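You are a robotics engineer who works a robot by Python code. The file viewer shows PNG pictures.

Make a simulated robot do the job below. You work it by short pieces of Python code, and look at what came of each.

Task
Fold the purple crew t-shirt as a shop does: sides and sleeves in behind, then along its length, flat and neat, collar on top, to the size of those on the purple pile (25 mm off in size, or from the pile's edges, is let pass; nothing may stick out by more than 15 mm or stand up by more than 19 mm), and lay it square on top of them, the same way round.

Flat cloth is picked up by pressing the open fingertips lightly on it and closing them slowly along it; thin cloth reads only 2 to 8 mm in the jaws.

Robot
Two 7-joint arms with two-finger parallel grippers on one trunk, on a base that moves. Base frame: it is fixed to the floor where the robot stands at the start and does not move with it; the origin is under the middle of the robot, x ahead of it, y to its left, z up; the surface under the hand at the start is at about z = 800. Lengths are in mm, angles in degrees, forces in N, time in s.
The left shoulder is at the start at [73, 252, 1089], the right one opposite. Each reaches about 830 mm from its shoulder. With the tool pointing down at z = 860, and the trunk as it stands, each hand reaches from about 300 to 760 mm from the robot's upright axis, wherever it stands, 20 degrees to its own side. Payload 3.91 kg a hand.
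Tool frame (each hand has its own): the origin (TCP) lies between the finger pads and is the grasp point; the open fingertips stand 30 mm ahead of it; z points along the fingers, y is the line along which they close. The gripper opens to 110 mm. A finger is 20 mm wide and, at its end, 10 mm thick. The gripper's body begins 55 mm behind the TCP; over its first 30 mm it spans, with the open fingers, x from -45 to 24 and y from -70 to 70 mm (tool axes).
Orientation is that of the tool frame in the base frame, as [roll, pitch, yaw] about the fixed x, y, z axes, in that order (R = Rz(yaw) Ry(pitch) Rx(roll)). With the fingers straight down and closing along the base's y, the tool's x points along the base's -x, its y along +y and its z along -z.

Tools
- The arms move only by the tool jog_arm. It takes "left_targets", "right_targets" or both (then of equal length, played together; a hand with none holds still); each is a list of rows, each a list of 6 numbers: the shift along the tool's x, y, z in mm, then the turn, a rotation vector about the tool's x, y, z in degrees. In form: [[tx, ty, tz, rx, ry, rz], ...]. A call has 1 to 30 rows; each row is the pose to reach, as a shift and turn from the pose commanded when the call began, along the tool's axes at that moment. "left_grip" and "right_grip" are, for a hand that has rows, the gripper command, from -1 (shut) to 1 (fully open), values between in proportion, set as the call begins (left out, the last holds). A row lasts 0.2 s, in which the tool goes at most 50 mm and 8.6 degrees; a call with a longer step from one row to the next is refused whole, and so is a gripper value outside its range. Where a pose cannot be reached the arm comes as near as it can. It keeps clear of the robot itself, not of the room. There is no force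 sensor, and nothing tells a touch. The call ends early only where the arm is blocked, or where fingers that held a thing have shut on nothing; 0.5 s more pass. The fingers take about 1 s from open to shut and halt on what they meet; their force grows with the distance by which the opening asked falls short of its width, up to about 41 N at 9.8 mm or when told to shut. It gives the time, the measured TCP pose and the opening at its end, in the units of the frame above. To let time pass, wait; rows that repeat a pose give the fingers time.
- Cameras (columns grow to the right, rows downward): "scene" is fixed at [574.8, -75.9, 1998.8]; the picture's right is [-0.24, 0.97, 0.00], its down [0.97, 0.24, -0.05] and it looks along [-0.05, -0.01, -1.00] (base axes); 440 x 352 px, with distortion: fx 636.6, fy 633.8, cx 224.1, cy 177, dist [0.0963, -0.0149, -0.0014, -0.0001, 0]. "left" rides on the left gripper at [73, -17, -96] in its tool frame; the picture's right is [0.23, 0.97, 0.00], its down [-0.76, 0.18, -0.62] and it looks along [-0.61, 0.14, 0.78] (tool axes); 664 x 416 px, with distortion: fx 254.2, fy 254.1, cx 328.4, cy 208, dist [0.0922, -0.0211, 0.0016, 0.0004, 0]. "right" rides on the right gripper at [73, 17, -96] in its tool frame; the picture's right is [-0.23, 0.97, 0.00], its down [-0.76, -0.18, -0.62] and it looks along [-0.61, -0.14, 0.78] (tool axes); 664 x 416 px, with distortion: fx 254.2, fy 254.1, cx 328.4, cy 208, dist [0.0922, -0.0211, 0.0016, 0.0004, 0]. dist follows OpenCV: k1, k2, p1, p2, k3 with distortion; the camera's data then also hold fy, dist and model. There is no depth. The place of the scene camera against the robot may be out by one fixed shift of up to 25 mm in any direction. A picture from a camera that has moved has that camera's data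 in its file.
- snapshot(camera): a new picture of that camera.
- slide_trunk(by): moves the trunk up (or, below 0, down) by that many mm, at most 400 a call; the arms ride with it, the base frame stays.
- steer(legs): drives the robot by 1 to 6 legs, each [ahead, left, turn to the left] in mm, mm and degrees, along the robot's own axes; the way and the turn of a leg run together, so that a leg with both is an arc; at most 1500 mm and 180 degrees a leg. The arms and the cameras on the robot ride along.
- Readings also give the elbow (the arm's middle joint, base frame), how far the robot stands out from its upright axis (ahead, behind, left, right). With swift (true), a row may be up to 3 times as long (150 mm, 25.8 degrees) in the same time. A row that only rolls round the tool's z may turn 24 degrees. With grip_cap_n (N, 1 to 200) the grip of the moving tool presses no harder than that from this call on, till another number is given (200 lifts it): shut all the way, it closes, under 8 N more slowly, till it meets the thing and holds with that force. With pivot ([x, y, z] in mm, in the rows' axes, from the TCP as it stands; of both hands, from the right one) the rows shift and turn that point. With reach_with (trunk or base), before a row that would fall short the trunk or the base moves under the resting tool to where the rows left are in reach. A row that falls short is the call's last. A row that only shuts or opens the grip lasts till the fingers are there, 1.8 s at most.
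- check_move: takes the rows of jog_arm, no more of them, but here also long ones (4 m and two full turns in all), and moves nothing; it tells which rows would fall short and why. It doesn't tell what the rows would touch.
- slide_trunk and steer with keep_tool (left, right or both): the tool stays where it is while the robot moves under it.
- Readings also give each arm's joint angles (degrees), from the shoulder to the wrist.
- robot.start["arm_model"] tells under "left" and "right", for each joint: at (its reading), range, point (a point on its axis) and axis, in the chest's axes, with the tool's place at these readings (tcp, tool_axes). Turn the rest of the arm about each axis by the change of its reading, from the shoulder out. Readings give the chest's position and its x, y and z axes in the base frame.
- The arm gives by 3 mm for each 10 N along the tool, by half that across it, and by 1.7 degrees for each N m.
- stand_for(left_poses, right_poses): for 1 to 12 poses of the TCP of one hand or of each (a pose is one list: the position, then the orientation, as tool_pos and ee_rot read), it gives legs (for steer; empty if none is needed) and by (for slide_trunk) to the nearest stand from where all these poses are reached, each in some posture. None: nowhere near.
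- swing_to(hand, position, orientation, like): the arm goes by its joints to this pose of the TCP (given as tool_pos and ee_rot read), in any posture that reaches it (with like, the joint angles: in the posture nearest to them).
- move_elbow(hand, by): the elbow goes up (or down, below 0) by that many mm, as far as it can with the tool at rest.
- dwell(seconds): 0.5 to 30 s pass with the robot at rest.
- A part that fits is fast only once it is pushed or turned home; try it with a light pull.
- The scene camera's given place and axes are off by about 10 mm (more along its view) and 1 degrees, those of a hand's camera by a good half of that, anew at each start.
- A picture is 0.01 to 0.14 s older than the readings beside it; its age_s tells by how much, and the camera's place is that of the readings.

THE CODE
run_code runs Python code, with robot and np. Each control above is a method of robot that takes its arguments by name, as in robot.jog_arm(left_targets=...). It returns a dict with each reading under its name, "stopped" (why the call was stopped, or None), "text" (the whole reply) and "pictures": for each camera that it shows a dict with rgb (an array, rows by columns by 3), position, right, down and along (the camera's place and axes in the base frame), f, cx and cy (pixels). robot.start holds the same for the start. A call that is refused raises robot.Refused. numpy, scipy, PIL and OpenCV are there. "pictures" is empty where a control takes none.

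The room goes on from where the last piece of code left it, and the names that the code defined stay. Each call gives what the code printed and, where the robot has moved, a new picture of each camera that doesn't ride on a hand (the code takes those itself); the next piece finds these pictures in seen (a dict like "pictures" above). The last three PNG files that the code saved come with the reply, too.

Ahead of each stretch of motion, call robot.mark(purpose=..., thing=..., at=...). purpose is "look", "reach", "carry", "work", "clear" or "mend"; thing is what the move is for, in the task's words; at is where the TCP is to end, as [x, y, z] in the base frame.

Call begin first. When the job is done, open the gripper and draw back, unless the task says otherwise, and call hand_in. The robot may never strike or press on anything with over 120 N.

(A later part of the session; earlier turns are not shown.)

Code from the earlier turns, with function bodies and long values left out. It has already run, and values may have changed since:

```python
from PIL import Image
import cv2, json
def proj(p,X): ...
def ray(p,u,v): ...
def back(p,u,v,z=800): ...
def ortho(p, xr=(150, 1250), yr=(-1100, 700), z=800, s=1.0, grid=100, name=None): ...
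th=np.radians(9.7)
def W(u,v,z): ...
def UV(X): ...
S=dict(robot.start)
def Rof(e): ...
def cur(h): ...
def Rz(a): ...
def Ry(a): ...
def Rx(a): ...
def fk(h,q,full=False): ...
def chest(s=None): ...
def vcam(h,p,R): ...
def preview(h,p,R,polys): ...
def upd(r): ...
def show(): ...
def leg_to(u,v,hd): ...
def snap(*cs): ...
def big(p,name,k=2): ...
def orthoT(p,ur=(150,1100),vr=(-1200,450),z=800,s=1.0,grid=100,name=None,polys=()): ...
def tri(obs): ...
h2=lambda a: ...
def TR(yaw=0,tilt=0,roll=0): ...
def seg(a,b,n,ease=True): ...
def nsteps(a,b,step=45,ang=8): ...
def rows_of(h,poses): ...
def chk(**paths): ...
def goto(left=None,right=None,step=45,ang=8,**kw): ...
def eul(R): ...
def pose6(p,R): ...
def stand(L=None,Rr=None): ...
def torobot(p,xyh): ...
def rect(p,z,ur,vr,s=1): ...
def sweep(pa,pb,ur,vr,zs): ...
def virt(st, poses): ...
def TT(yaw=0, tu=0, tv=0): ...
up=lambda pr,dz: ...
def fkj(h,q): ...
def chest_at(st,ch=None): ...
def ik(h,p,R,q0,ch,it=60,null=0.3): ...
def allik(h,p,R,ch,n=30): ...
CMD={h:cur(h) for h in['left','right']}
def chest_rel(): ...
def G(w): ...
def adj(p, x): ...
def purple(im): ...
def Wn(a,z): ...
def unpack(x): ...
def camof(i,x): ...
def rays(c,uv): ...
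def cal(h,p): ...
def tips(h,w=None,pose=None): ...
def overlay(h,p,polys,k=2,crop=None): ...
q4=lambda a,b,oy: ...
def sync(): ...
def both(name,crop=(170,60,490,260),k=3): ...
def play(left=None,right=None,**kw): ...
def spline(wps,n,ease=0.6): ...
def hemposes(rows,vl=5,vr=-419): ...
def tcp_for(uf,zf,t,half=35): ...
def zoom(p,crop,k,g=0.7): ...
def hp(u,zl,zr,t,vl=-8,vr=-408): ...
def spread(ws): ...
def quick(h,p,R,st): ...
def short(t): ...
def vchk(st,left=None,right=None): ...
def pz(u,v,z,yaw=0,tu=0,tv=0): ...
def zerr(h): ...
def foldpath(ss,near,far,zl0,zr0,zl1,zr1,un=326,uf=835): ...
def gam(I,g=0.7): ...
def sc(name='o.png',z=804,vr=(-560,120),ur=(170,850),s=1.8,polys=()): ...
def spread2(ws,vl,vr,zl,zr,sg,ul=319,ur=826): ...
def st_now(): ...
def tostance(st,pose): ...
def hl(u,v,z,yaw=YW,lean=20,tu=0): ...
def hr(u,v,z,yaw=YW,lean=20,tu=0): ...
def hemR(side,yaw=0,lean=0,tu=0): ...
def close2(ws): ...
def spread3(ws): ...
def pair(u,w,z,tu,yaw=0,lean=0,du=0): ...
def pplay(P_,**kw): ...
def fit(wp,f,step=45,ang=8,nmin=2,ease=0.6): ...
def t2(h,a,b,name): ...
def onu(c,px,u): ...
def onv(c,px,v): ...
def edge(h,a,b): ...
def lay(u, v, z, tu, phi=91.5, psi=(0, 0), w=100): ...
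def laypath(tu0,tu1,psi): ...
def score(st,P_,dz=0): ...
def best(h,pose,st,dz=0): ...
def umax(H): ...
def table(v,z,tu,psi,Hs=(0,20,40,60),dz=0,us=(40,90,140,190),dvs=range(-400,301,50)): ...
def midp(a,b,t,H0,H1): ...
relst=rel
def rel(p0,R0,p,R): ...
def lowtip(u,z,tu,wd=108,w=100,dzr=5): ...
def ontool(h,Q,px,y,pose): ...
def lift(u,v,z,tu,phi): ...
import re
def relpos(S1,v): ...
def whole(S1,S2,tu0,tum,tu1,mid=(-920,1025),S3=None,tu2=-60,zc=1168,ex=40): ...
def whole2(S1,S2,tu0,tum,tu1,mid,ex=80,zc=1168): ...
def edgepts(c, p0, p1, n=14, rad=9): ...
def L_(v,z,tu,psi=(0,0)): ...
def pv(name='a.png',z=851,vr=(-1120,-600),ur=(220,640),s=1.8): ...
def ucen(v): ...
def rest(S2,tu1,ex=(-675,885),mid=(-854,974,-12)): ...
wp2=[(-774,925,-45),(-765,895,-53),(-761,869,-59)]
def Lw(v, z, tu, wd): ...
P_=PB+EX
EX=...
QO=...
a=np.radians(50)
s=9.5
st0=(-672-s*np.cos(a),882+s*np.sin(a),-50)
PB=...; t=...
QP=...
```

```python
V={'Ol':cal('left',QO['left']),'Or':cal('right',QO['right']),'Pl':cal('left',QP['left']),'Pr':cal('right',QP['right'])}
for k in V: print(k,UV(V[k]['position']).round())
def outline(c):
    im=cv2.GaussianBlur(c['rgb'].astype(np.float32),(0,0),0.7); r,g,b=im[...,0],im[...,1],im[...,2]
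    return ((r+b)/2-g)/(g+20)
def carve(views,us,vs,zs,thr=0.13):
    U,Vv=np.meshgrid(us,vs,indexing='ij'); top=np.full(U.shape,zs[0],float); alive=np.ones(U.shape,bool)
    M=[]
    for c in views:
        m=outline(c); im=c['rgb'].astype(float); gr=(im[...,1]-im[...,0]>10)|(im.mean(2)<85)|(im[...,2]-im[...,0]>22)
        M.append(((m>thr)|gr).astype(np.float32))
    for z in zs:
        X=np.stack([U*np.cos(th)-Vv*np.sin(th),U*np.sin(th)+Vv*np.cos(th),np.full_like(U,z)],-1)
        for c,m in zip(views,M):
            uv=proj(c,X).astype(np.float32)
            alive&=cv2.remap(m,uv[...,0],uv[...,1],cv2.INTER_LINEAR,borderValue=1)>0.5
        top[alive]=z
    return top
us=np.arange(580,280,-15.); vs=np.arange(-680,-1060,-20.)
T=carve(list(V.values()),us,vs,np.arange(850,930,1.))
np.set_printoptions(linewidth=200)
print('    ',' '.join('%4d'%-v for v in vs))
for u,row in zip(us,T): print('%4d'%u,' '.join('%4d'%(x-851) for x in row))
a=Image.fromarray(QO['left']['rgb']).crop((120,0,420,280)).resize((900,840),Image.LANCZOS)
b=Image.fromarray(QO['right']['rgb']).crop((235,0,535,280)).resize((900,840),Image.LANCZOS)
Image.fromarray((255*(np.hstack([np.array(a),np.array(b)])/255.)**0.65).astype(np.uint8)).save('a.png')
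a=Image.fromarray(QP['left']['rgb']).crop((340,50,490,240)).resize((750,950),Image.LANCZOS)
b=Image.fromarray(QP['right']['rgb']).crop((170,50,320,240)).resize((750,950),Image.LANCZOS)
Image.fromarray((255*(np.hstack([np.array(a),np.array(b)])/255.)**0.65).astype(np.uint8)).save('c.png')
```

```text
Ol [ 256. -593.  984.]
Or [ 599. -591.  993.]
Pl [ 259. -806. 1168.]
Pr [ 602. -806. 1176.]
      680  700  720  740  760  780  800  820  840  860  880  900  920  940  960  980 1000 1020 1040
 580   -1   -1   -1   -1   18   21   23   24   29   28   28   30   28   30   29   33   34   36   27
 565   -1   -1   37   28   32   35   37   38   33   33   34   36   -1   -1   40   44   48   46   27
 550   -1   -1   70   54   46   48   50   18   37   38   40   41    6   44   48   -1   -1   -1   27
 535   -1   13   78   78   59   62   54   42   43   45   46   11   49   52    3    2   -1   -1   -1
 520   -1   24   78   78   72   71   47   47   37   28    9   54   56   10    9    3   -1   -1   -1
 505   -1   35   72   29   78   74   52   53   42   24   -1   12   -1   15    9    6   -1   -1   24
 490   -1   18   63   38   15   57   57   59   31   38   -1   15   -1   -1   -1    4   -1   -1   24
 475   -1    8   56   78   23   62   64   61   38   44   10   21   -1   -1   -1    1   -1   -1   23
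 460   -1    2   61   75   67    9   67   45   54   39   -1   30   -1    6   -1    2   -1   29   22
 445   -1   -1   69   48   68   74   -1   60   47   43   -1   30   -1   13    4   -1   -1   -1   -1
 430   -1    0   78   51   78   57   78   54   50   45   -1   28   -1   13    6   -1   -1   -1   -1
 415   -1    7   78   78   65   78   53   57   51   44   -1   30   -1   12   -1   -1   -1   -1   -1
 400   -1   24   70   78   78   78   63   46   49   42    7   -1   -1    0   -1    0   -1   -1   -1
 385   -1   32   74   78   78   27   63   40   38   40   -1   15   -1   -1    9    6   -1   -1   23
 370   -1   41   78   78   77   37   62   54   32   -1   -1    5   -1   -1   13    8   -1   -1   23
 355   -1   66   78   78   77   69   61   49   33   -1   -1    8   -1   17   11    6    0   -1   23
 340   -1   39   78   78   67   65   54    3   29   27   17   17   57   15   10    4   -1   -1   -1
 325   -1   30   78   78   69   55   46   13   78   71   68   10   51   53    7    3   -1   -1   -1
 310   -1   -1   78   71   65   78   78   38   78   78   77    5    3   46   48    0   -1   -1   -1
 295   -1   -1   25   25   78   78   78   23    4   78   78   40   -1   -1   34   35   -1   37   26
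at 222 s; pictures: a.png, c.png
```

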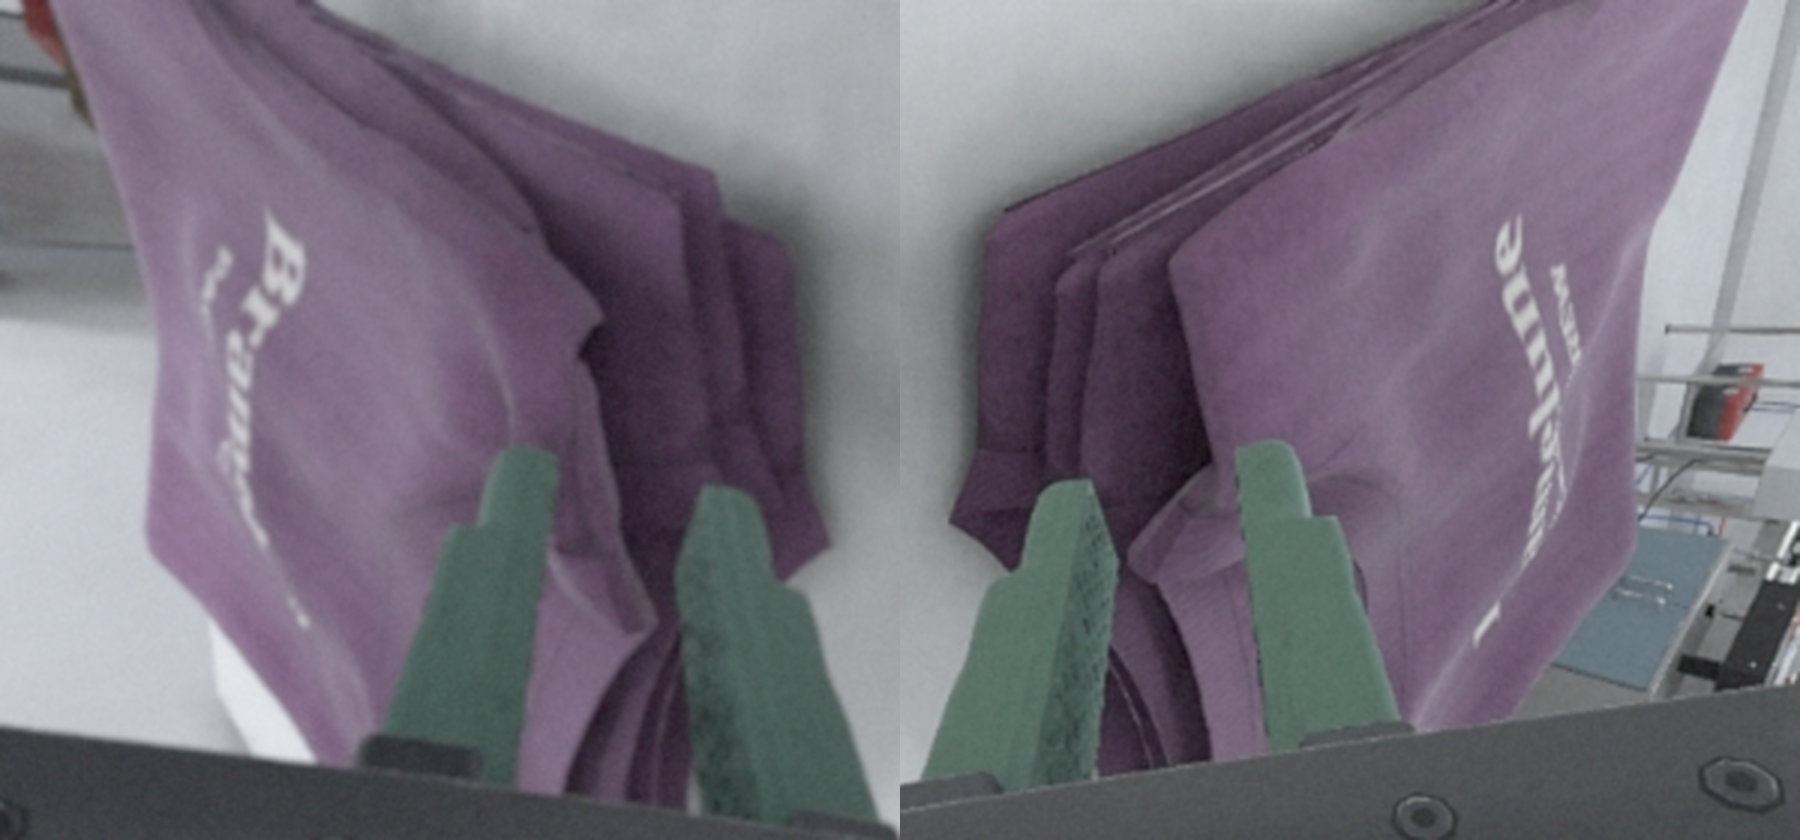

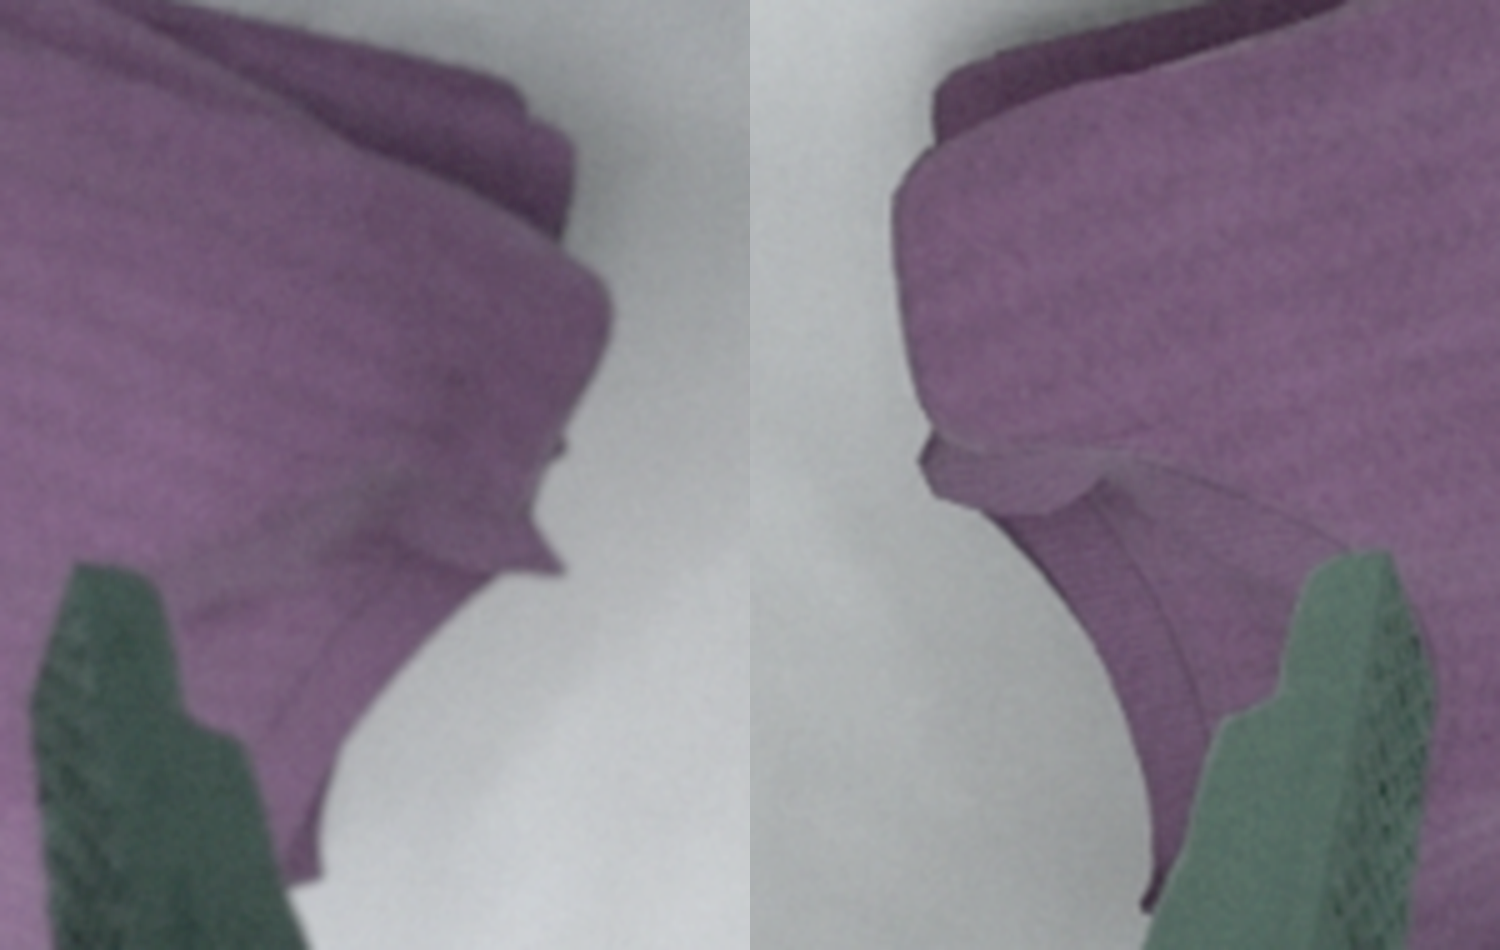

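```python
for nm,o in[('near tip',[('Pl',453,165),('Ol',337,210)]),('near tip3',[('Pl',453,165),('Ol',337,210),('Pr',249,231)]),('far tip',[('Pr',204,143),('Or',312,185)]),
 ('near sh',[('Pl',461,108),('Ol',320.7,106.7)]),('far sh',[('Pr',199,87),('Or',325,87)]),('B',[('Pl',315,99),('Ol',222,90)]),('e',[('Pr',363,88),('Or',438,73)]),
 ('far fold',[('Pl',173,211),('Ol',170,180)]),('near fold',[('Pr',476,211),('Or',479,187)])]:
    X,e=tri([(V[k],a,b) for k,a,b in o]); print(nm,UV(X).round(1),e)
```

```text
near tip [ 370.  -677.6  869.9] [2.6, 4.1]
near tip3 [ 369.7 -680.5  869.2] [4.5, 3.1, 3.6]
far tip [ 506.5 -689.1  866.5] [1.8, 2.8]
near sh [ 308.6 -706.7  879.6] [3.8, 6.0]
far sh [ 562.8 -716.3  873.6] [1.2, 1.9]
B [ 348.2 -851.4  875.6] [1.6, 1.8]
e [ 521.7 -881.3  876.1] [1.4, 1.6]
far fold [  566.4 -1024.5   896.2] [0.5, 0.5]
near fold [  296.6 -1027.    895.5] [5.3, 4.7]
at 222 s; pictures: none, as the robot has not moved
```

```python
def PP(v,z,w,tu=0,uc=432,dzr=2):
    a=lay(uc,v,z,tu,90.5,(0,0),w); return a[0],(a[1][0]+[0,0,dzr-7],a[1][1])
def test(S3):
    s0=st_now(); rows=[];names=[]
    def add(n,P): rows.append(P); names.append(n)
    add('m',relst(S3,PP(-900,990,110))); add('over',relst(S3,PP(-992,920,128))); add('corner',relst(S3,PP(-992,860,128)))
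    add('cen',relst(S3,PP(-992,860,62))); add('s1',relst(S3,PP(-900,900,128))); add('s2',relst(S3,PP(-760,860,128))); add('neck',relst(S3,PP(-735,860,66)));add('up',relst(S3,PP(-850,1020,110,-5)))
    s=short(chk(left=[r[0] for r in rows],right=[r[1] for r in rows]))
    return re.sub(r'row (\d+)',lambda m:names[int(m.group(1))-1],s)
for S3 in[(30,-1000,33),(30,-1040,33),(0,-1000,33),(0,-960,25),(0,-930,15),(-20,-900,10),(40,-1060,33)]:
    print(S3,test(S3))
```

```text
(30, -1000, 33) ok
(30, -1040, 33) ok
(0, -1000, 33) left: cen (cen: the arm would meet the robot's body; short by 29.0 mm and 0.0 degrees
(0, -960, 25) left: cen (cen: the arm would meet the robot's body; short by 10.0 mm and 0.0 degrees
(0, -930, 15) ok
(-20, -900, 10) ok
(40, -1060, 33) ok
at 222 s; pictures: scene
```

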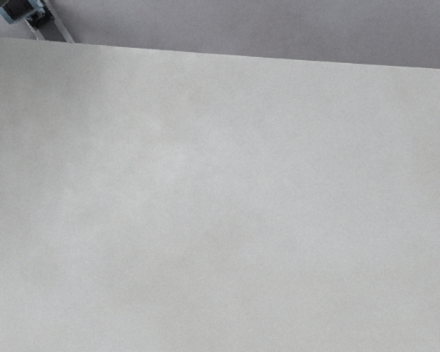

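```python
leg=leg_to(30,-1020,S['robot x, y, heading'][2]); print(leg)
robot.mark(purpose='reach',thing='fold of the purple t-shirt',at=[float(x) for x in PP(-992,920,128)[0][0]])
r=upd(robot.steer(legs=[leg])); print(r['stopped']); sync(); show()
QQ=pv(z=876)
both('b.png',crop=(0,0,664,300),k=2)
```

```text
[-131.5091355858577, -147.1801028305211, 0.0]
None
t 224.4 base [200.3, -995.1, 42.5] uv [   30. -1015.] chest [218.6, -979.2, 1204.4] [0.6934, 0.6353, -0.3401] out [500.0, 280.0, 310.0, 550.0]
left uvz [  301.8 -1001.5  1069.6] [-169.8, 0.3, -169.3] w 25.8 q [120.0, -7.1, -86.3, 109.4, 100.9, -78.8, 84.9]
right uvz [ 501.8 -998.2 1076.3] [170.0, -0.1, 10.7] w 26.2 q [134.0, 47.9, -107.4, 116.7, 105.9, -93.8, -82.7]
[  227. -1001.  1168.] [  571. -1000.  1176.]
at 224 s; pictures: scene, a.png, b.png
```

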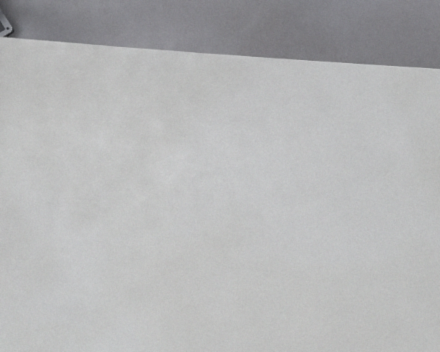

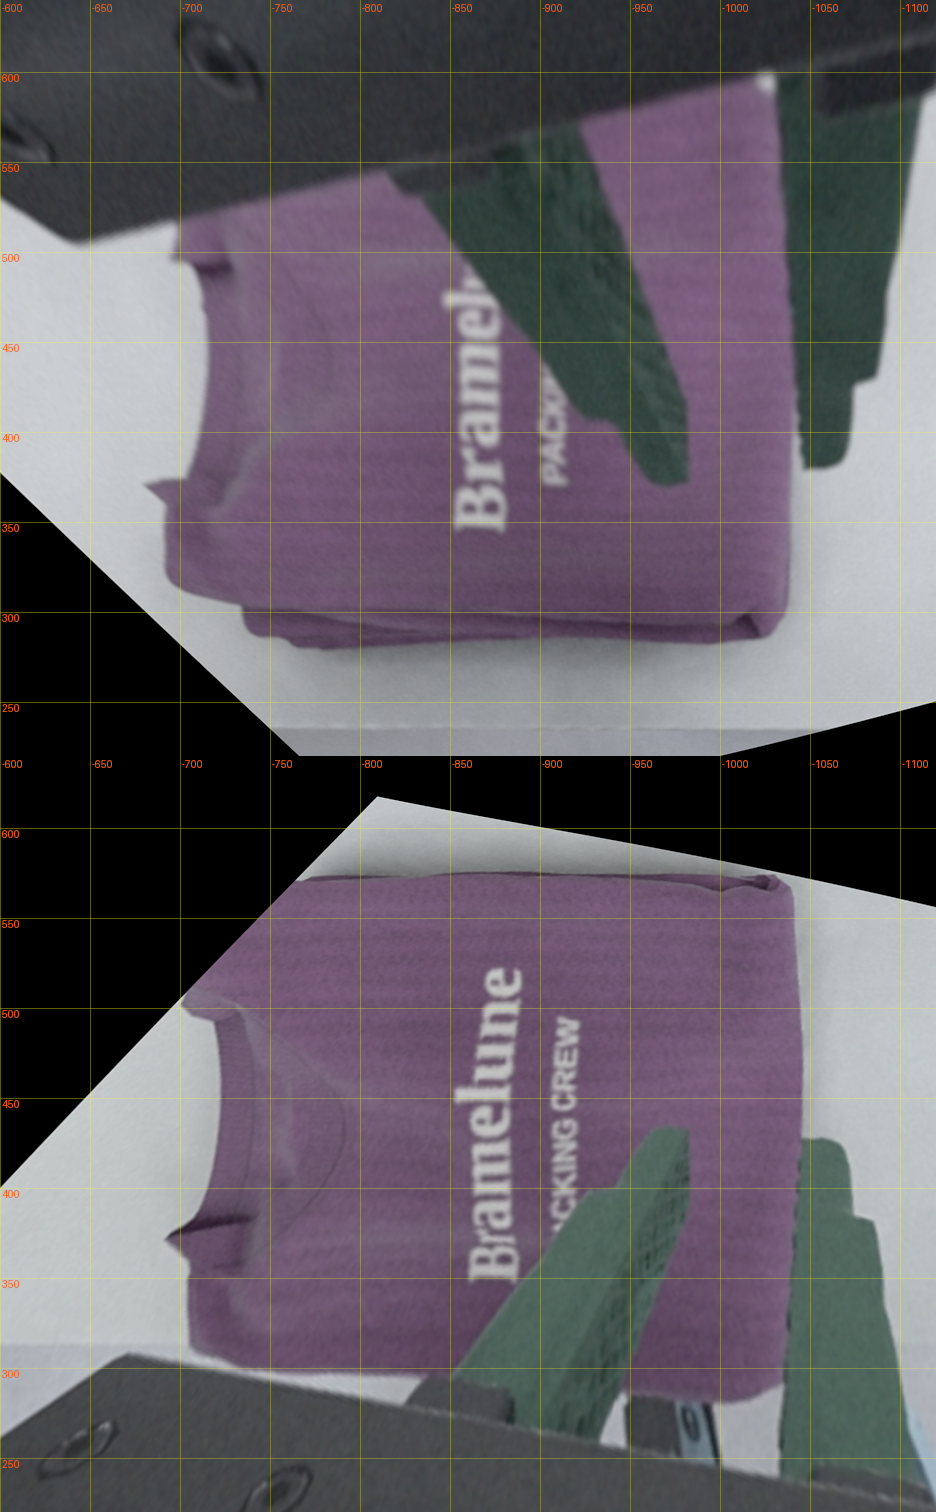

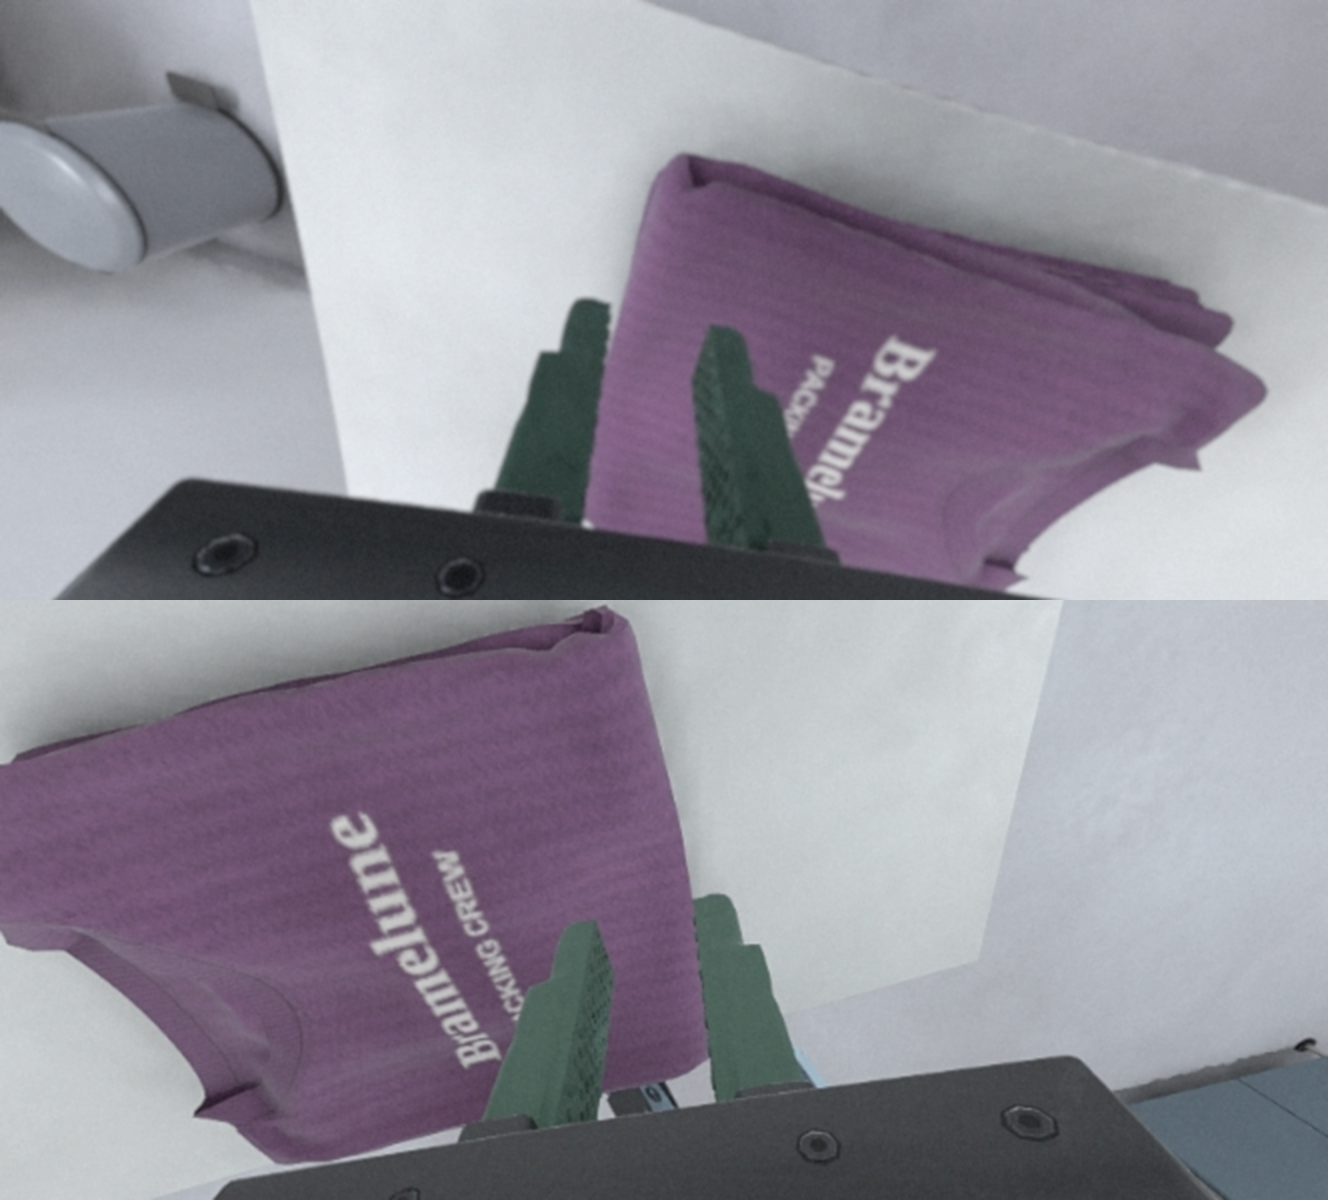

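```python
def PP(v,z,w,tu=0,uc=432.5,dzr=2):
    a=lay(uc,v,z,tu,90.5,(0,0),w); return a[0],(a[1][0]+[0,0,dzr-7],a[1][1])
tl=UV(CMD['left'][0]+CMD['left'][1].apply([0,0,30])); print(tl)
wp=[(tl[1]+1.5,1040,100,-10,402,7),(-999,950,122,-2,430,3),(-999,905,124,0,432.5,2),(-999,868,124,0,432.5,2)]
PB=fit(wp,PP,step=25,ang=5,ease=0.9); print(len(PB))
t=chk(left=[p[0] for p in PB],right=[p[1] for p in PB]); print(t)
if t.startswith('every'):
    robot.mark(purpose='work',thing='fold of the purple t-shirt',at=[float(x) for x in PP(-999,862,124)[0][0]])
    pplay(PB,left_grip=G(40),right_grip=G(40))
    QR=both('b.png',crop=(120,20,540,280),k=3)
```

```text
[  302.02564068 -1006.77294187  1040.07453649]
11
every row is in reach
left at [  307.9 -1000.1   898.4] err [-0.6  0.   0.4] 0.2 w 39.8
right at [ 556.6 -997.2  902.1] err [0.1 0.7 2.1] 0.2 w 40.1
at 227 s; pictures: scene, b.png
```

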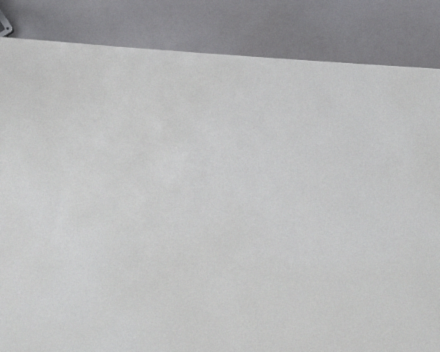

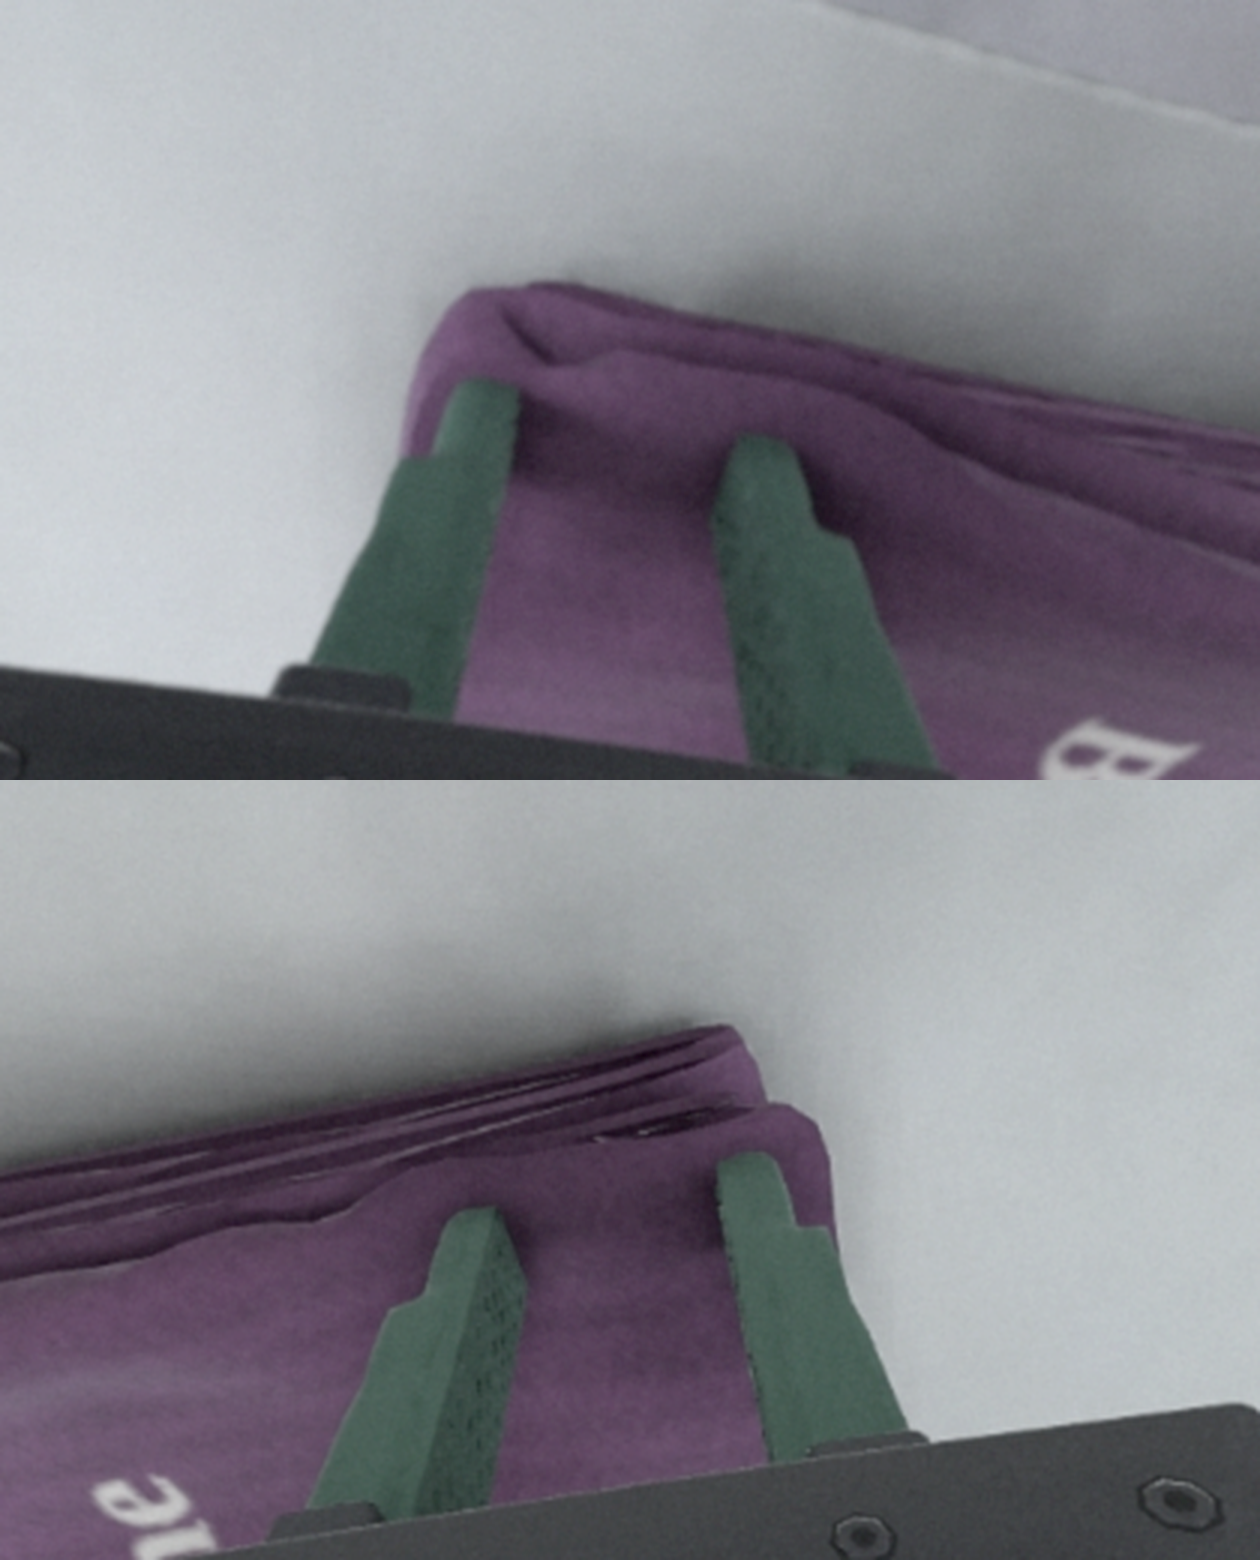

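```python
def PP(v,z,w,tu=0,uc=432.5,dzr=7):
    a=lay(uc,v,z,tu,90.5,(0,0),w); return a[0],(a[1][0]+[0,0,dzr-7],a[1][1])
pplay([PP(-999,863,124)])
PB=fit([(-999,863,124),(-997,895,124),(-960,915,124),(-905,912,125)],PP,step=25)
pplay(PB)
QS=both('b.png',crop=(60,0,600,280),k=2)
```

```text
left at [  308.4 -1000.2   895.5] err [-0.1 -0.1  2.5] 0.4 w 39.8
right at [ 556.6 -997.2  902.2] err [0.1 0.7 2.2] 0.2 w 40.1
left at [ 307.2 -905.6  941.9] err [-0.3  0.5 -0.1] 0.3 w 39.8
right at [ 557.1 -903.6  949.5] err [-0.4  0.3  0.5] 0.2 w 40.5
at 230 s; pictures: scene, b.png
```

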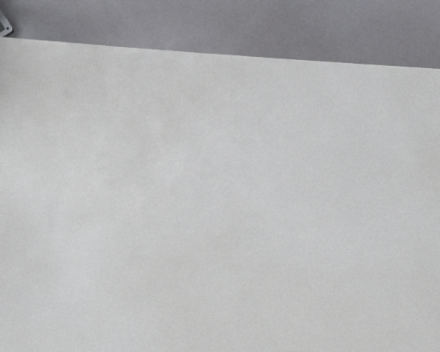

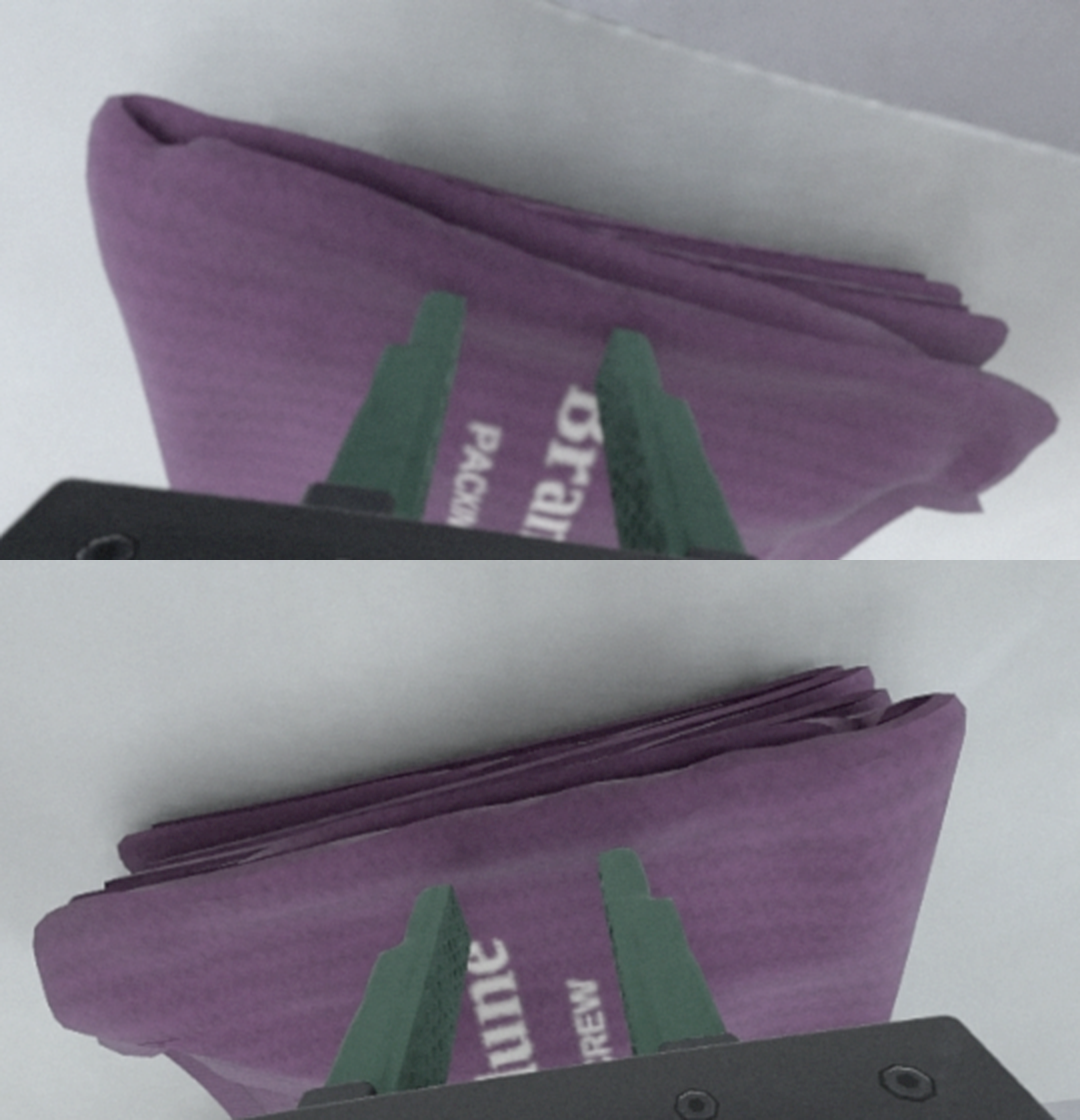

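```python
robot.mark(purpose='work',thing='sides of the purple t-shirt',at=[float(x) for x in PP(-905,863,127)[0][0]])
pplay(fit([(-905,912,125),(-905,863,127)],PP,step=20,ease=0.9))
QT0=snap('left','right')
pplay(fit([(-905,863,127),(-903,893,127),(-865,912,127),(-805,910,127)],PP,step=25))
QT=both('b.png',crop=(0,0,600,280),k=2)
```

```text
left at [ 305.8 -906.2  895.5] err [ 0.3 -0.1  2.5] 0.2 w 39.8
right at [ 559.5 -903.3  902.9] err [0.  0.6 2.9] 0.2 w 40.1
left at [ 305.6 -805.5  940.3] err [0.1 0.6 0.3] 0.2 w 39.8
right at [ 560.  -803.2  947. ] err [0.5 0.7 0. ] 0.4 w 40.5
at 233 s; pictures: scene, b.png
```

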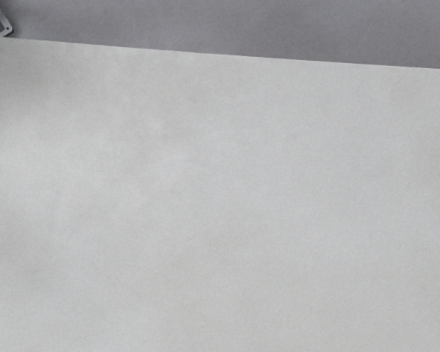

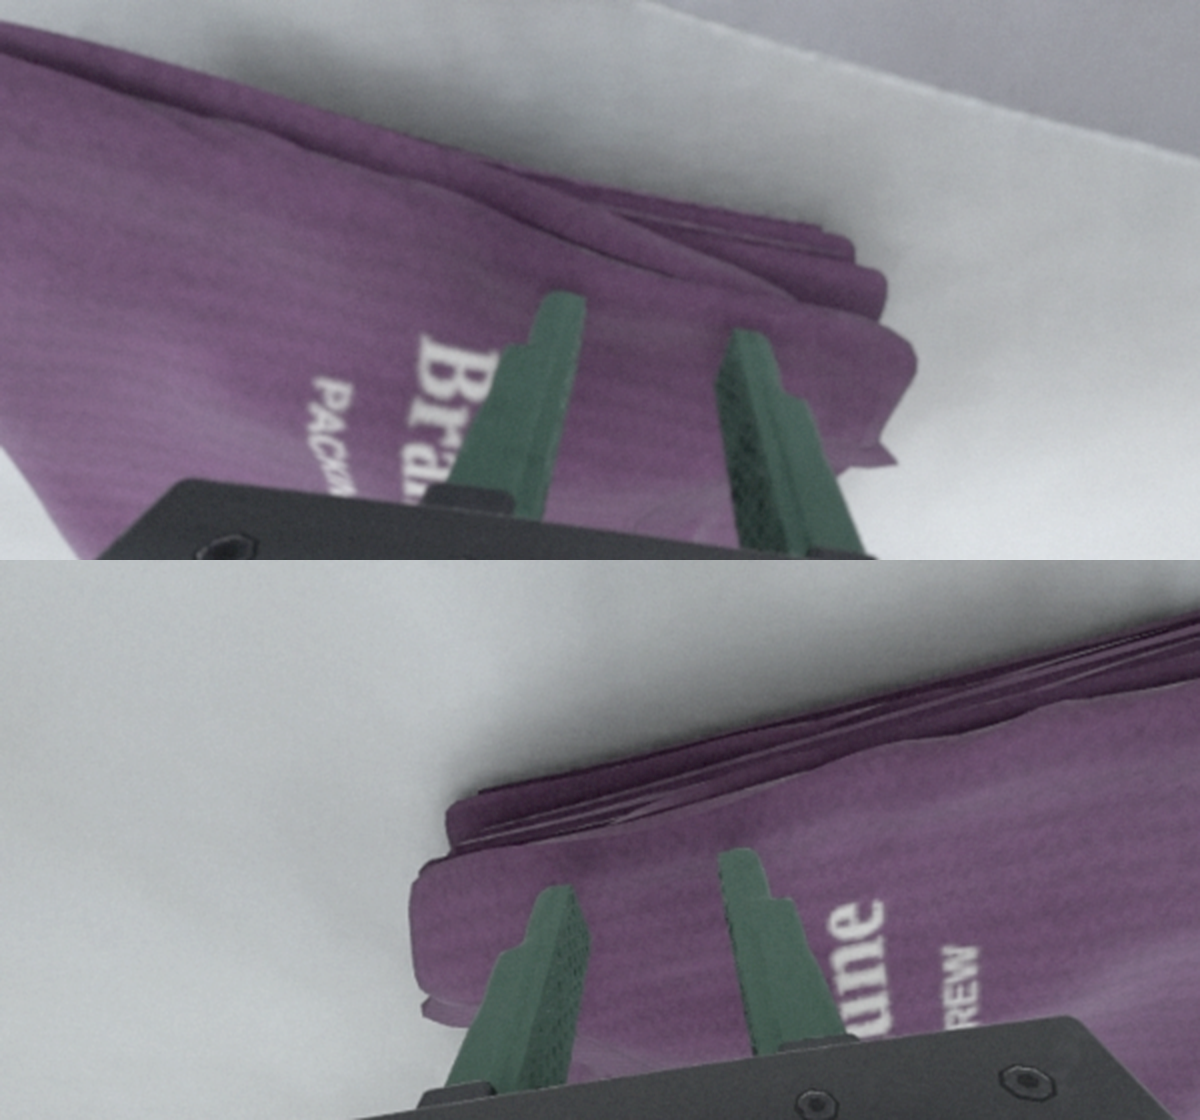

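```python
def hmap(ca,cb,ur,vr,zs,win=7,s=1):
    best=None
    def hp(a): a=a.astype(np.float32); return cv2.GaussianBlur(a,(0,0),0.8)-cv2.GaussianBlur(a,(0,0),4)
    def ok(c,z):
        im=np.array(orthoT(c,ur=ur,vr=vr,z=z,s=s,grid=0)).astype(np.float32)
        m=cv2.GaussianBlur(im,(0,0),1); m=((m[...,0]-m[...,1])>8).astype(np.float32)
        return hp(im.mean(2)),cv2.erode(m,np.ones((7,7)))
    C=[]
    for z in zs:
        a,ma=ok(ca,z); b,mb=ok(cb,z); m=ma*mb; a*=m; b*=m; g=lambda x:cv2.GaussianBlur(x,(0,0),win)
        C.append(np.where(g(m)>0.4,g(a*b)/np.sqrt(g(a*a)*g(b*b)+1e-3),-1))
    C=np.array(C); return zs[C.argmax(0)],C.max(0)
def pmap(Z,C,ur,vr,du=15,dv=20,thr=0.45,ref=0):
    print('    ',' '.join('%4d'%-(vr[1]-j) for j in range(5,Z.shape[1],dv)))
    for i in range(5,Z.shape[0],du): print('%4d'%(ur[1]-i),' '.join('%4d'%(Z[i,j]-ref) if C[i,j]>thr else '   .' for j in range(5,Z.shape[1],dv)))
zs=np.arange(855,910,1.)
R_=lambda Q:cal('right',Q['right']); Lc=lambda Q:cal('left',Q['left'])
print('right, before pats (P,Q)'); ur=(380,575); vr=(-1050,-695)
Z,C=hmap(R_(QP),R_(QQ),ur,vr,zs); pmap(Z,C,ur,vr)
print('right, after corner pat (S,T0)'); ur=(480,575)
Z,C=hmap(R_(QS),R_(QT0),ur,vr,zs); pmap(Z,C,ur,vr)
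print('right (S,T)')
Z,C=hmap(R_(QS),R_(QT),ur,vr,zs); pmap(Z,C,ur,vr)
ims=[Image.fromarray(Q['left']['rgb']).crop(c).resize((800,640),Image.LANCZOS) for Q,c in[(QS,(80,20,240,148)),(QT0,(0,20,160,148))]]
ims+=[Image.fromarray(Q['right']['rgb']).crop(c).resize((800,640),Image.LANCZOS) for Q,c in[(QS,(410,30,570,158)),(QT0,(480,30,640,158))]]
ims=[np.array(i) for i in ims]
gam(Image.fromarray(np.vstack([np.hstack(ims[:2]),np.hstack(ims[2:])]))).save('a.png')
```

```text
right, before pats (P,Q)
      700  720  740  760  780  800  820  840  860  880  900  920  940  960  980 1000 1020 1040
 570    .    .    .    .  858  868    .  858  859  855  856  855  855  855  908    .    .    .
 555    .    .    .    .  864  859  867  868  859    .  864  874  865  887  889  896  895    .
 540    .    .    .  872  880  859  860  858  875  875  876  855  864  857  873  876  887    .
 525    .    .    .    .  860  860  869  857  874  875  875  855  860  856  855  859  885  883
 510    .    .    .    .  870  862  869  858  876    .  875  879  860  880  859  863  859  881
 495    .    .  878  879  869  860  859  870  882    .  881  879  881  861  863  865  855  878
 480  856    .    .    .    .    .  865    .  887    .  885    .  883  873  874  866  855  875
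 465    .  859    .  893    .  885    .  889    .    .  888    .  886  875  873  863  855  876
 450    .  858    .    .    .  879  860    .    .    .  889    .  886  866  871  864  856  874
 435    .  858    .    .    .  878    .    .    .    .  887    .  881  865  873  872  858  874
 420    .  857    .    .    .  878    .    .    .    .  887    .  881    .    .  873    .    .
 405    .    .    .    .    .  863  867    .    .    .  888    .    .    .    .    .  898    .
 390    .    .    .    .  886  885  885    .    .    .  887    .    .    .    .  872  868    .
right, after corner pat (S,T0)
      700  720  740  760  780  800  820  840  860  880  900  920  940  960  980 1000 1020 1040
 570    .    .    .  880  875  879  889    .    .    .    .    .    .    .  856  896  884    .
 555    .  873  879  871  873  878  855  855    .    .    .    .    .    .  859  886  881  868
 540  872  875  882  887  890  889  887  876    .    .  909    .    .  909    .  892  883  873
 525  876  878  884  886  887  885  884    .    .  877  903  879    .    .    .    .  884  874
 510  878  880  883  884  885  885    .    .    .  869  878  884    .  873  873    .    .  874
 495    .  879    .    .    .    .    .    .    .  856  878    .    .    .  870    .    .  874
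right (S,T)
      700  720  740  760  780  800  820  840  860  880  900  920  940  960  980 1000 1020 1040
 570    .    .    .  871  890  866  874  878  867  855  883  857  891  892  866  860    .    .
 555    .  877  855  862  863  889  906  876  858  901  878  855  888  886  866  855    .    .
 540    .  882  887  855  884  882  882  856  863  893  877  896    .  882  871  855    .    .
 525  856  886    .    .  883  882  882    .    .  877  877  877    .  879  880  861    .    .
 510  855    .    .    .  885  883  883    .    .  864  877  877    .  878  880  857    .    .
 495  865    .    .    .  888  882    .    .    .    .  880  881    .    .  880  882    .    .
at 233 s; pictures: a.png
```

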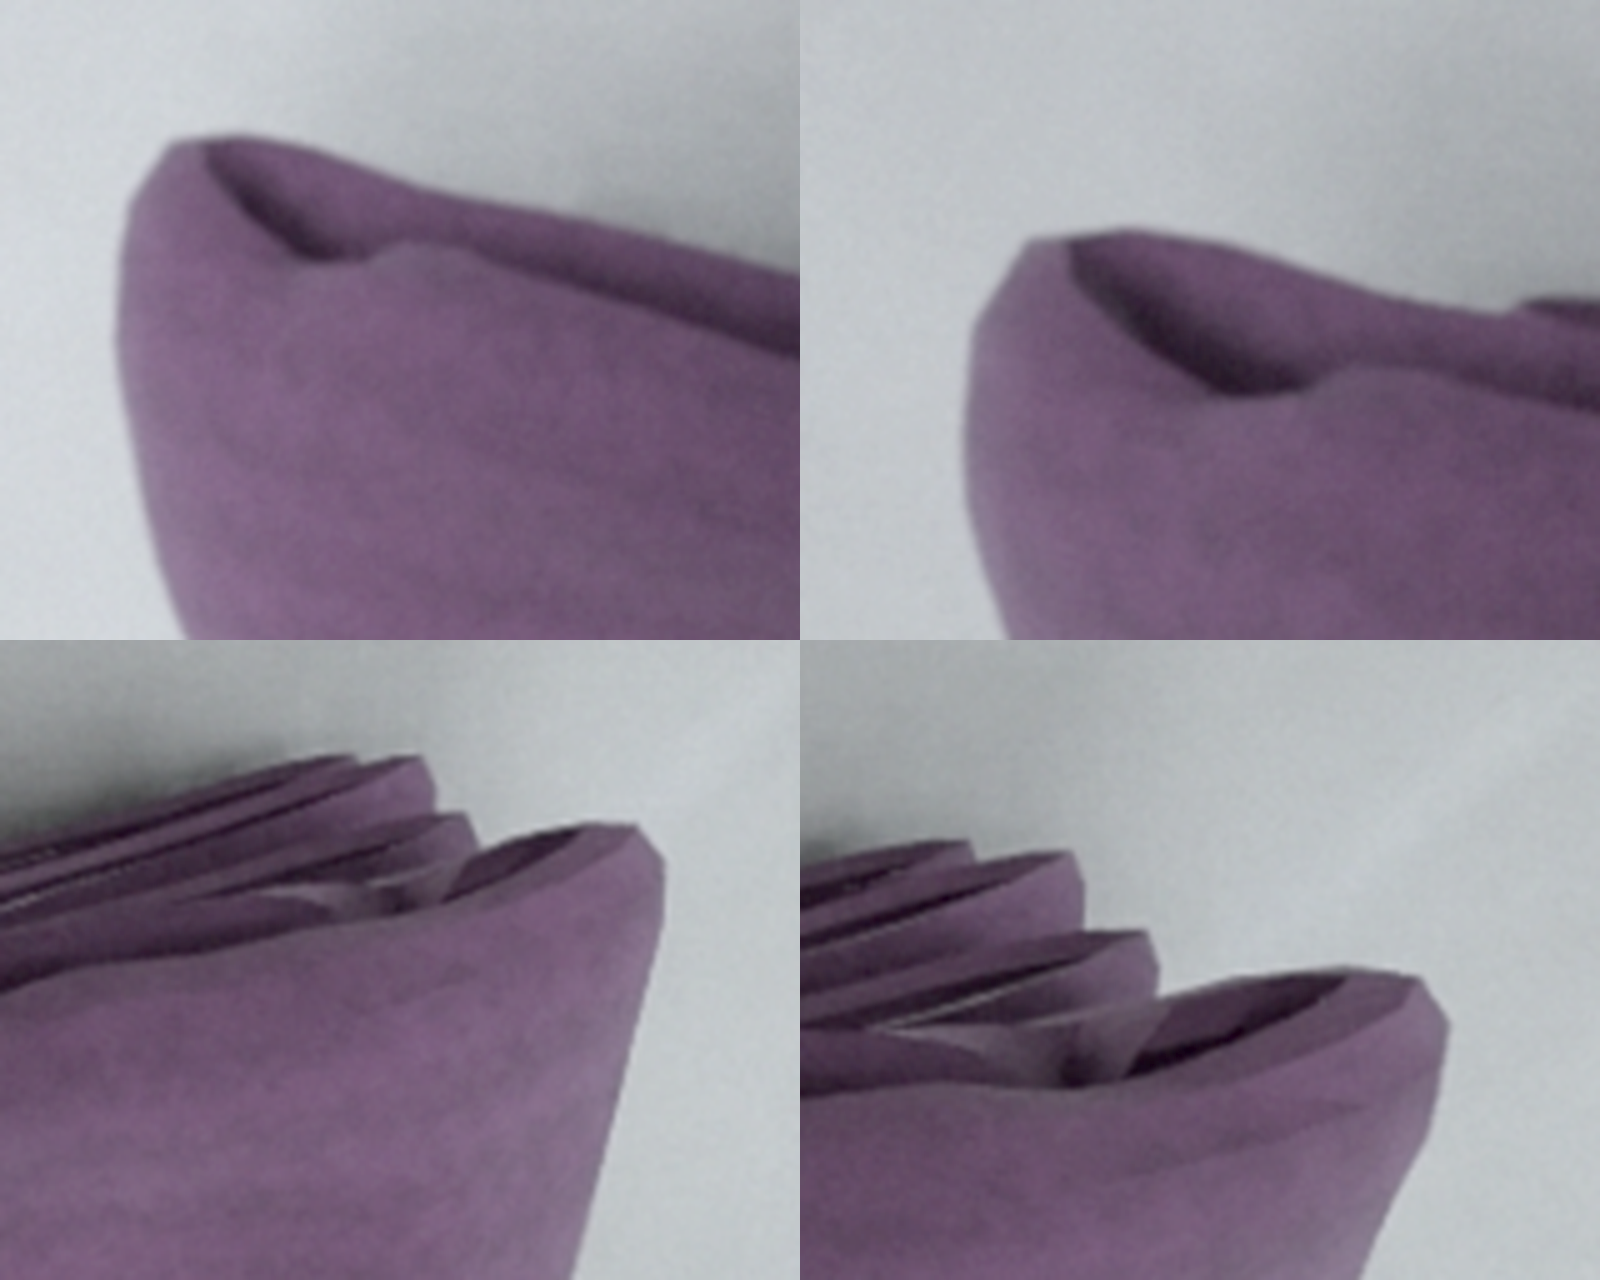

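```python
for nm,f,a,b in[('near notch',Lc,(146,71.6),(91,99)),('near bump',Lc,(162,68.4),(112,93.6)),('near outer',Lc,(115.6,48.4),(46.4,68.4)),('near outer2',Lc,(106,62),(35,85)),
   ('far corner',R_,(538,67),(604,97.6)),('far2',R_,(543,75),(610,107)),('pile3',R_,(503,64.4),(549.4,88.4)),('pile2',R_,(494.4,53.2),(534.4,72.4)),('pile1',R_,(481,53),(514,70))]:
    X,e=tri([(f(QS),*a),(f(QT0),*b)]); print(nm,UV(X).round(1),e)
```

```text
near notch [  293.1 -1016.5   868.6] [0.2, 0.3]
near bump [  289.7 -1009.1   865.6] [0.3, 0.4]
near outer [  285.5 -1031.2   866.3] [0.7, 1.0]
near outer2 [  293.8 -1037.8   867.1] [1.0, 1.4]
far corner [  568.1 -1032.6   877.4] [1.8, 2.4]
far2 [  563.2 -1036.2   877.9] [1.5, 2.1]
pile3 [  566.4 -1028.1   850.9] [1.1, 1.4]
pile2 [  568.8 -1032.2   829.6] [1.0, 1.2]
pile1 [  566.  -1032.9   808.6] [0.8, 1.0]
at 233 s; pictures: none, as the robot has not moved
```

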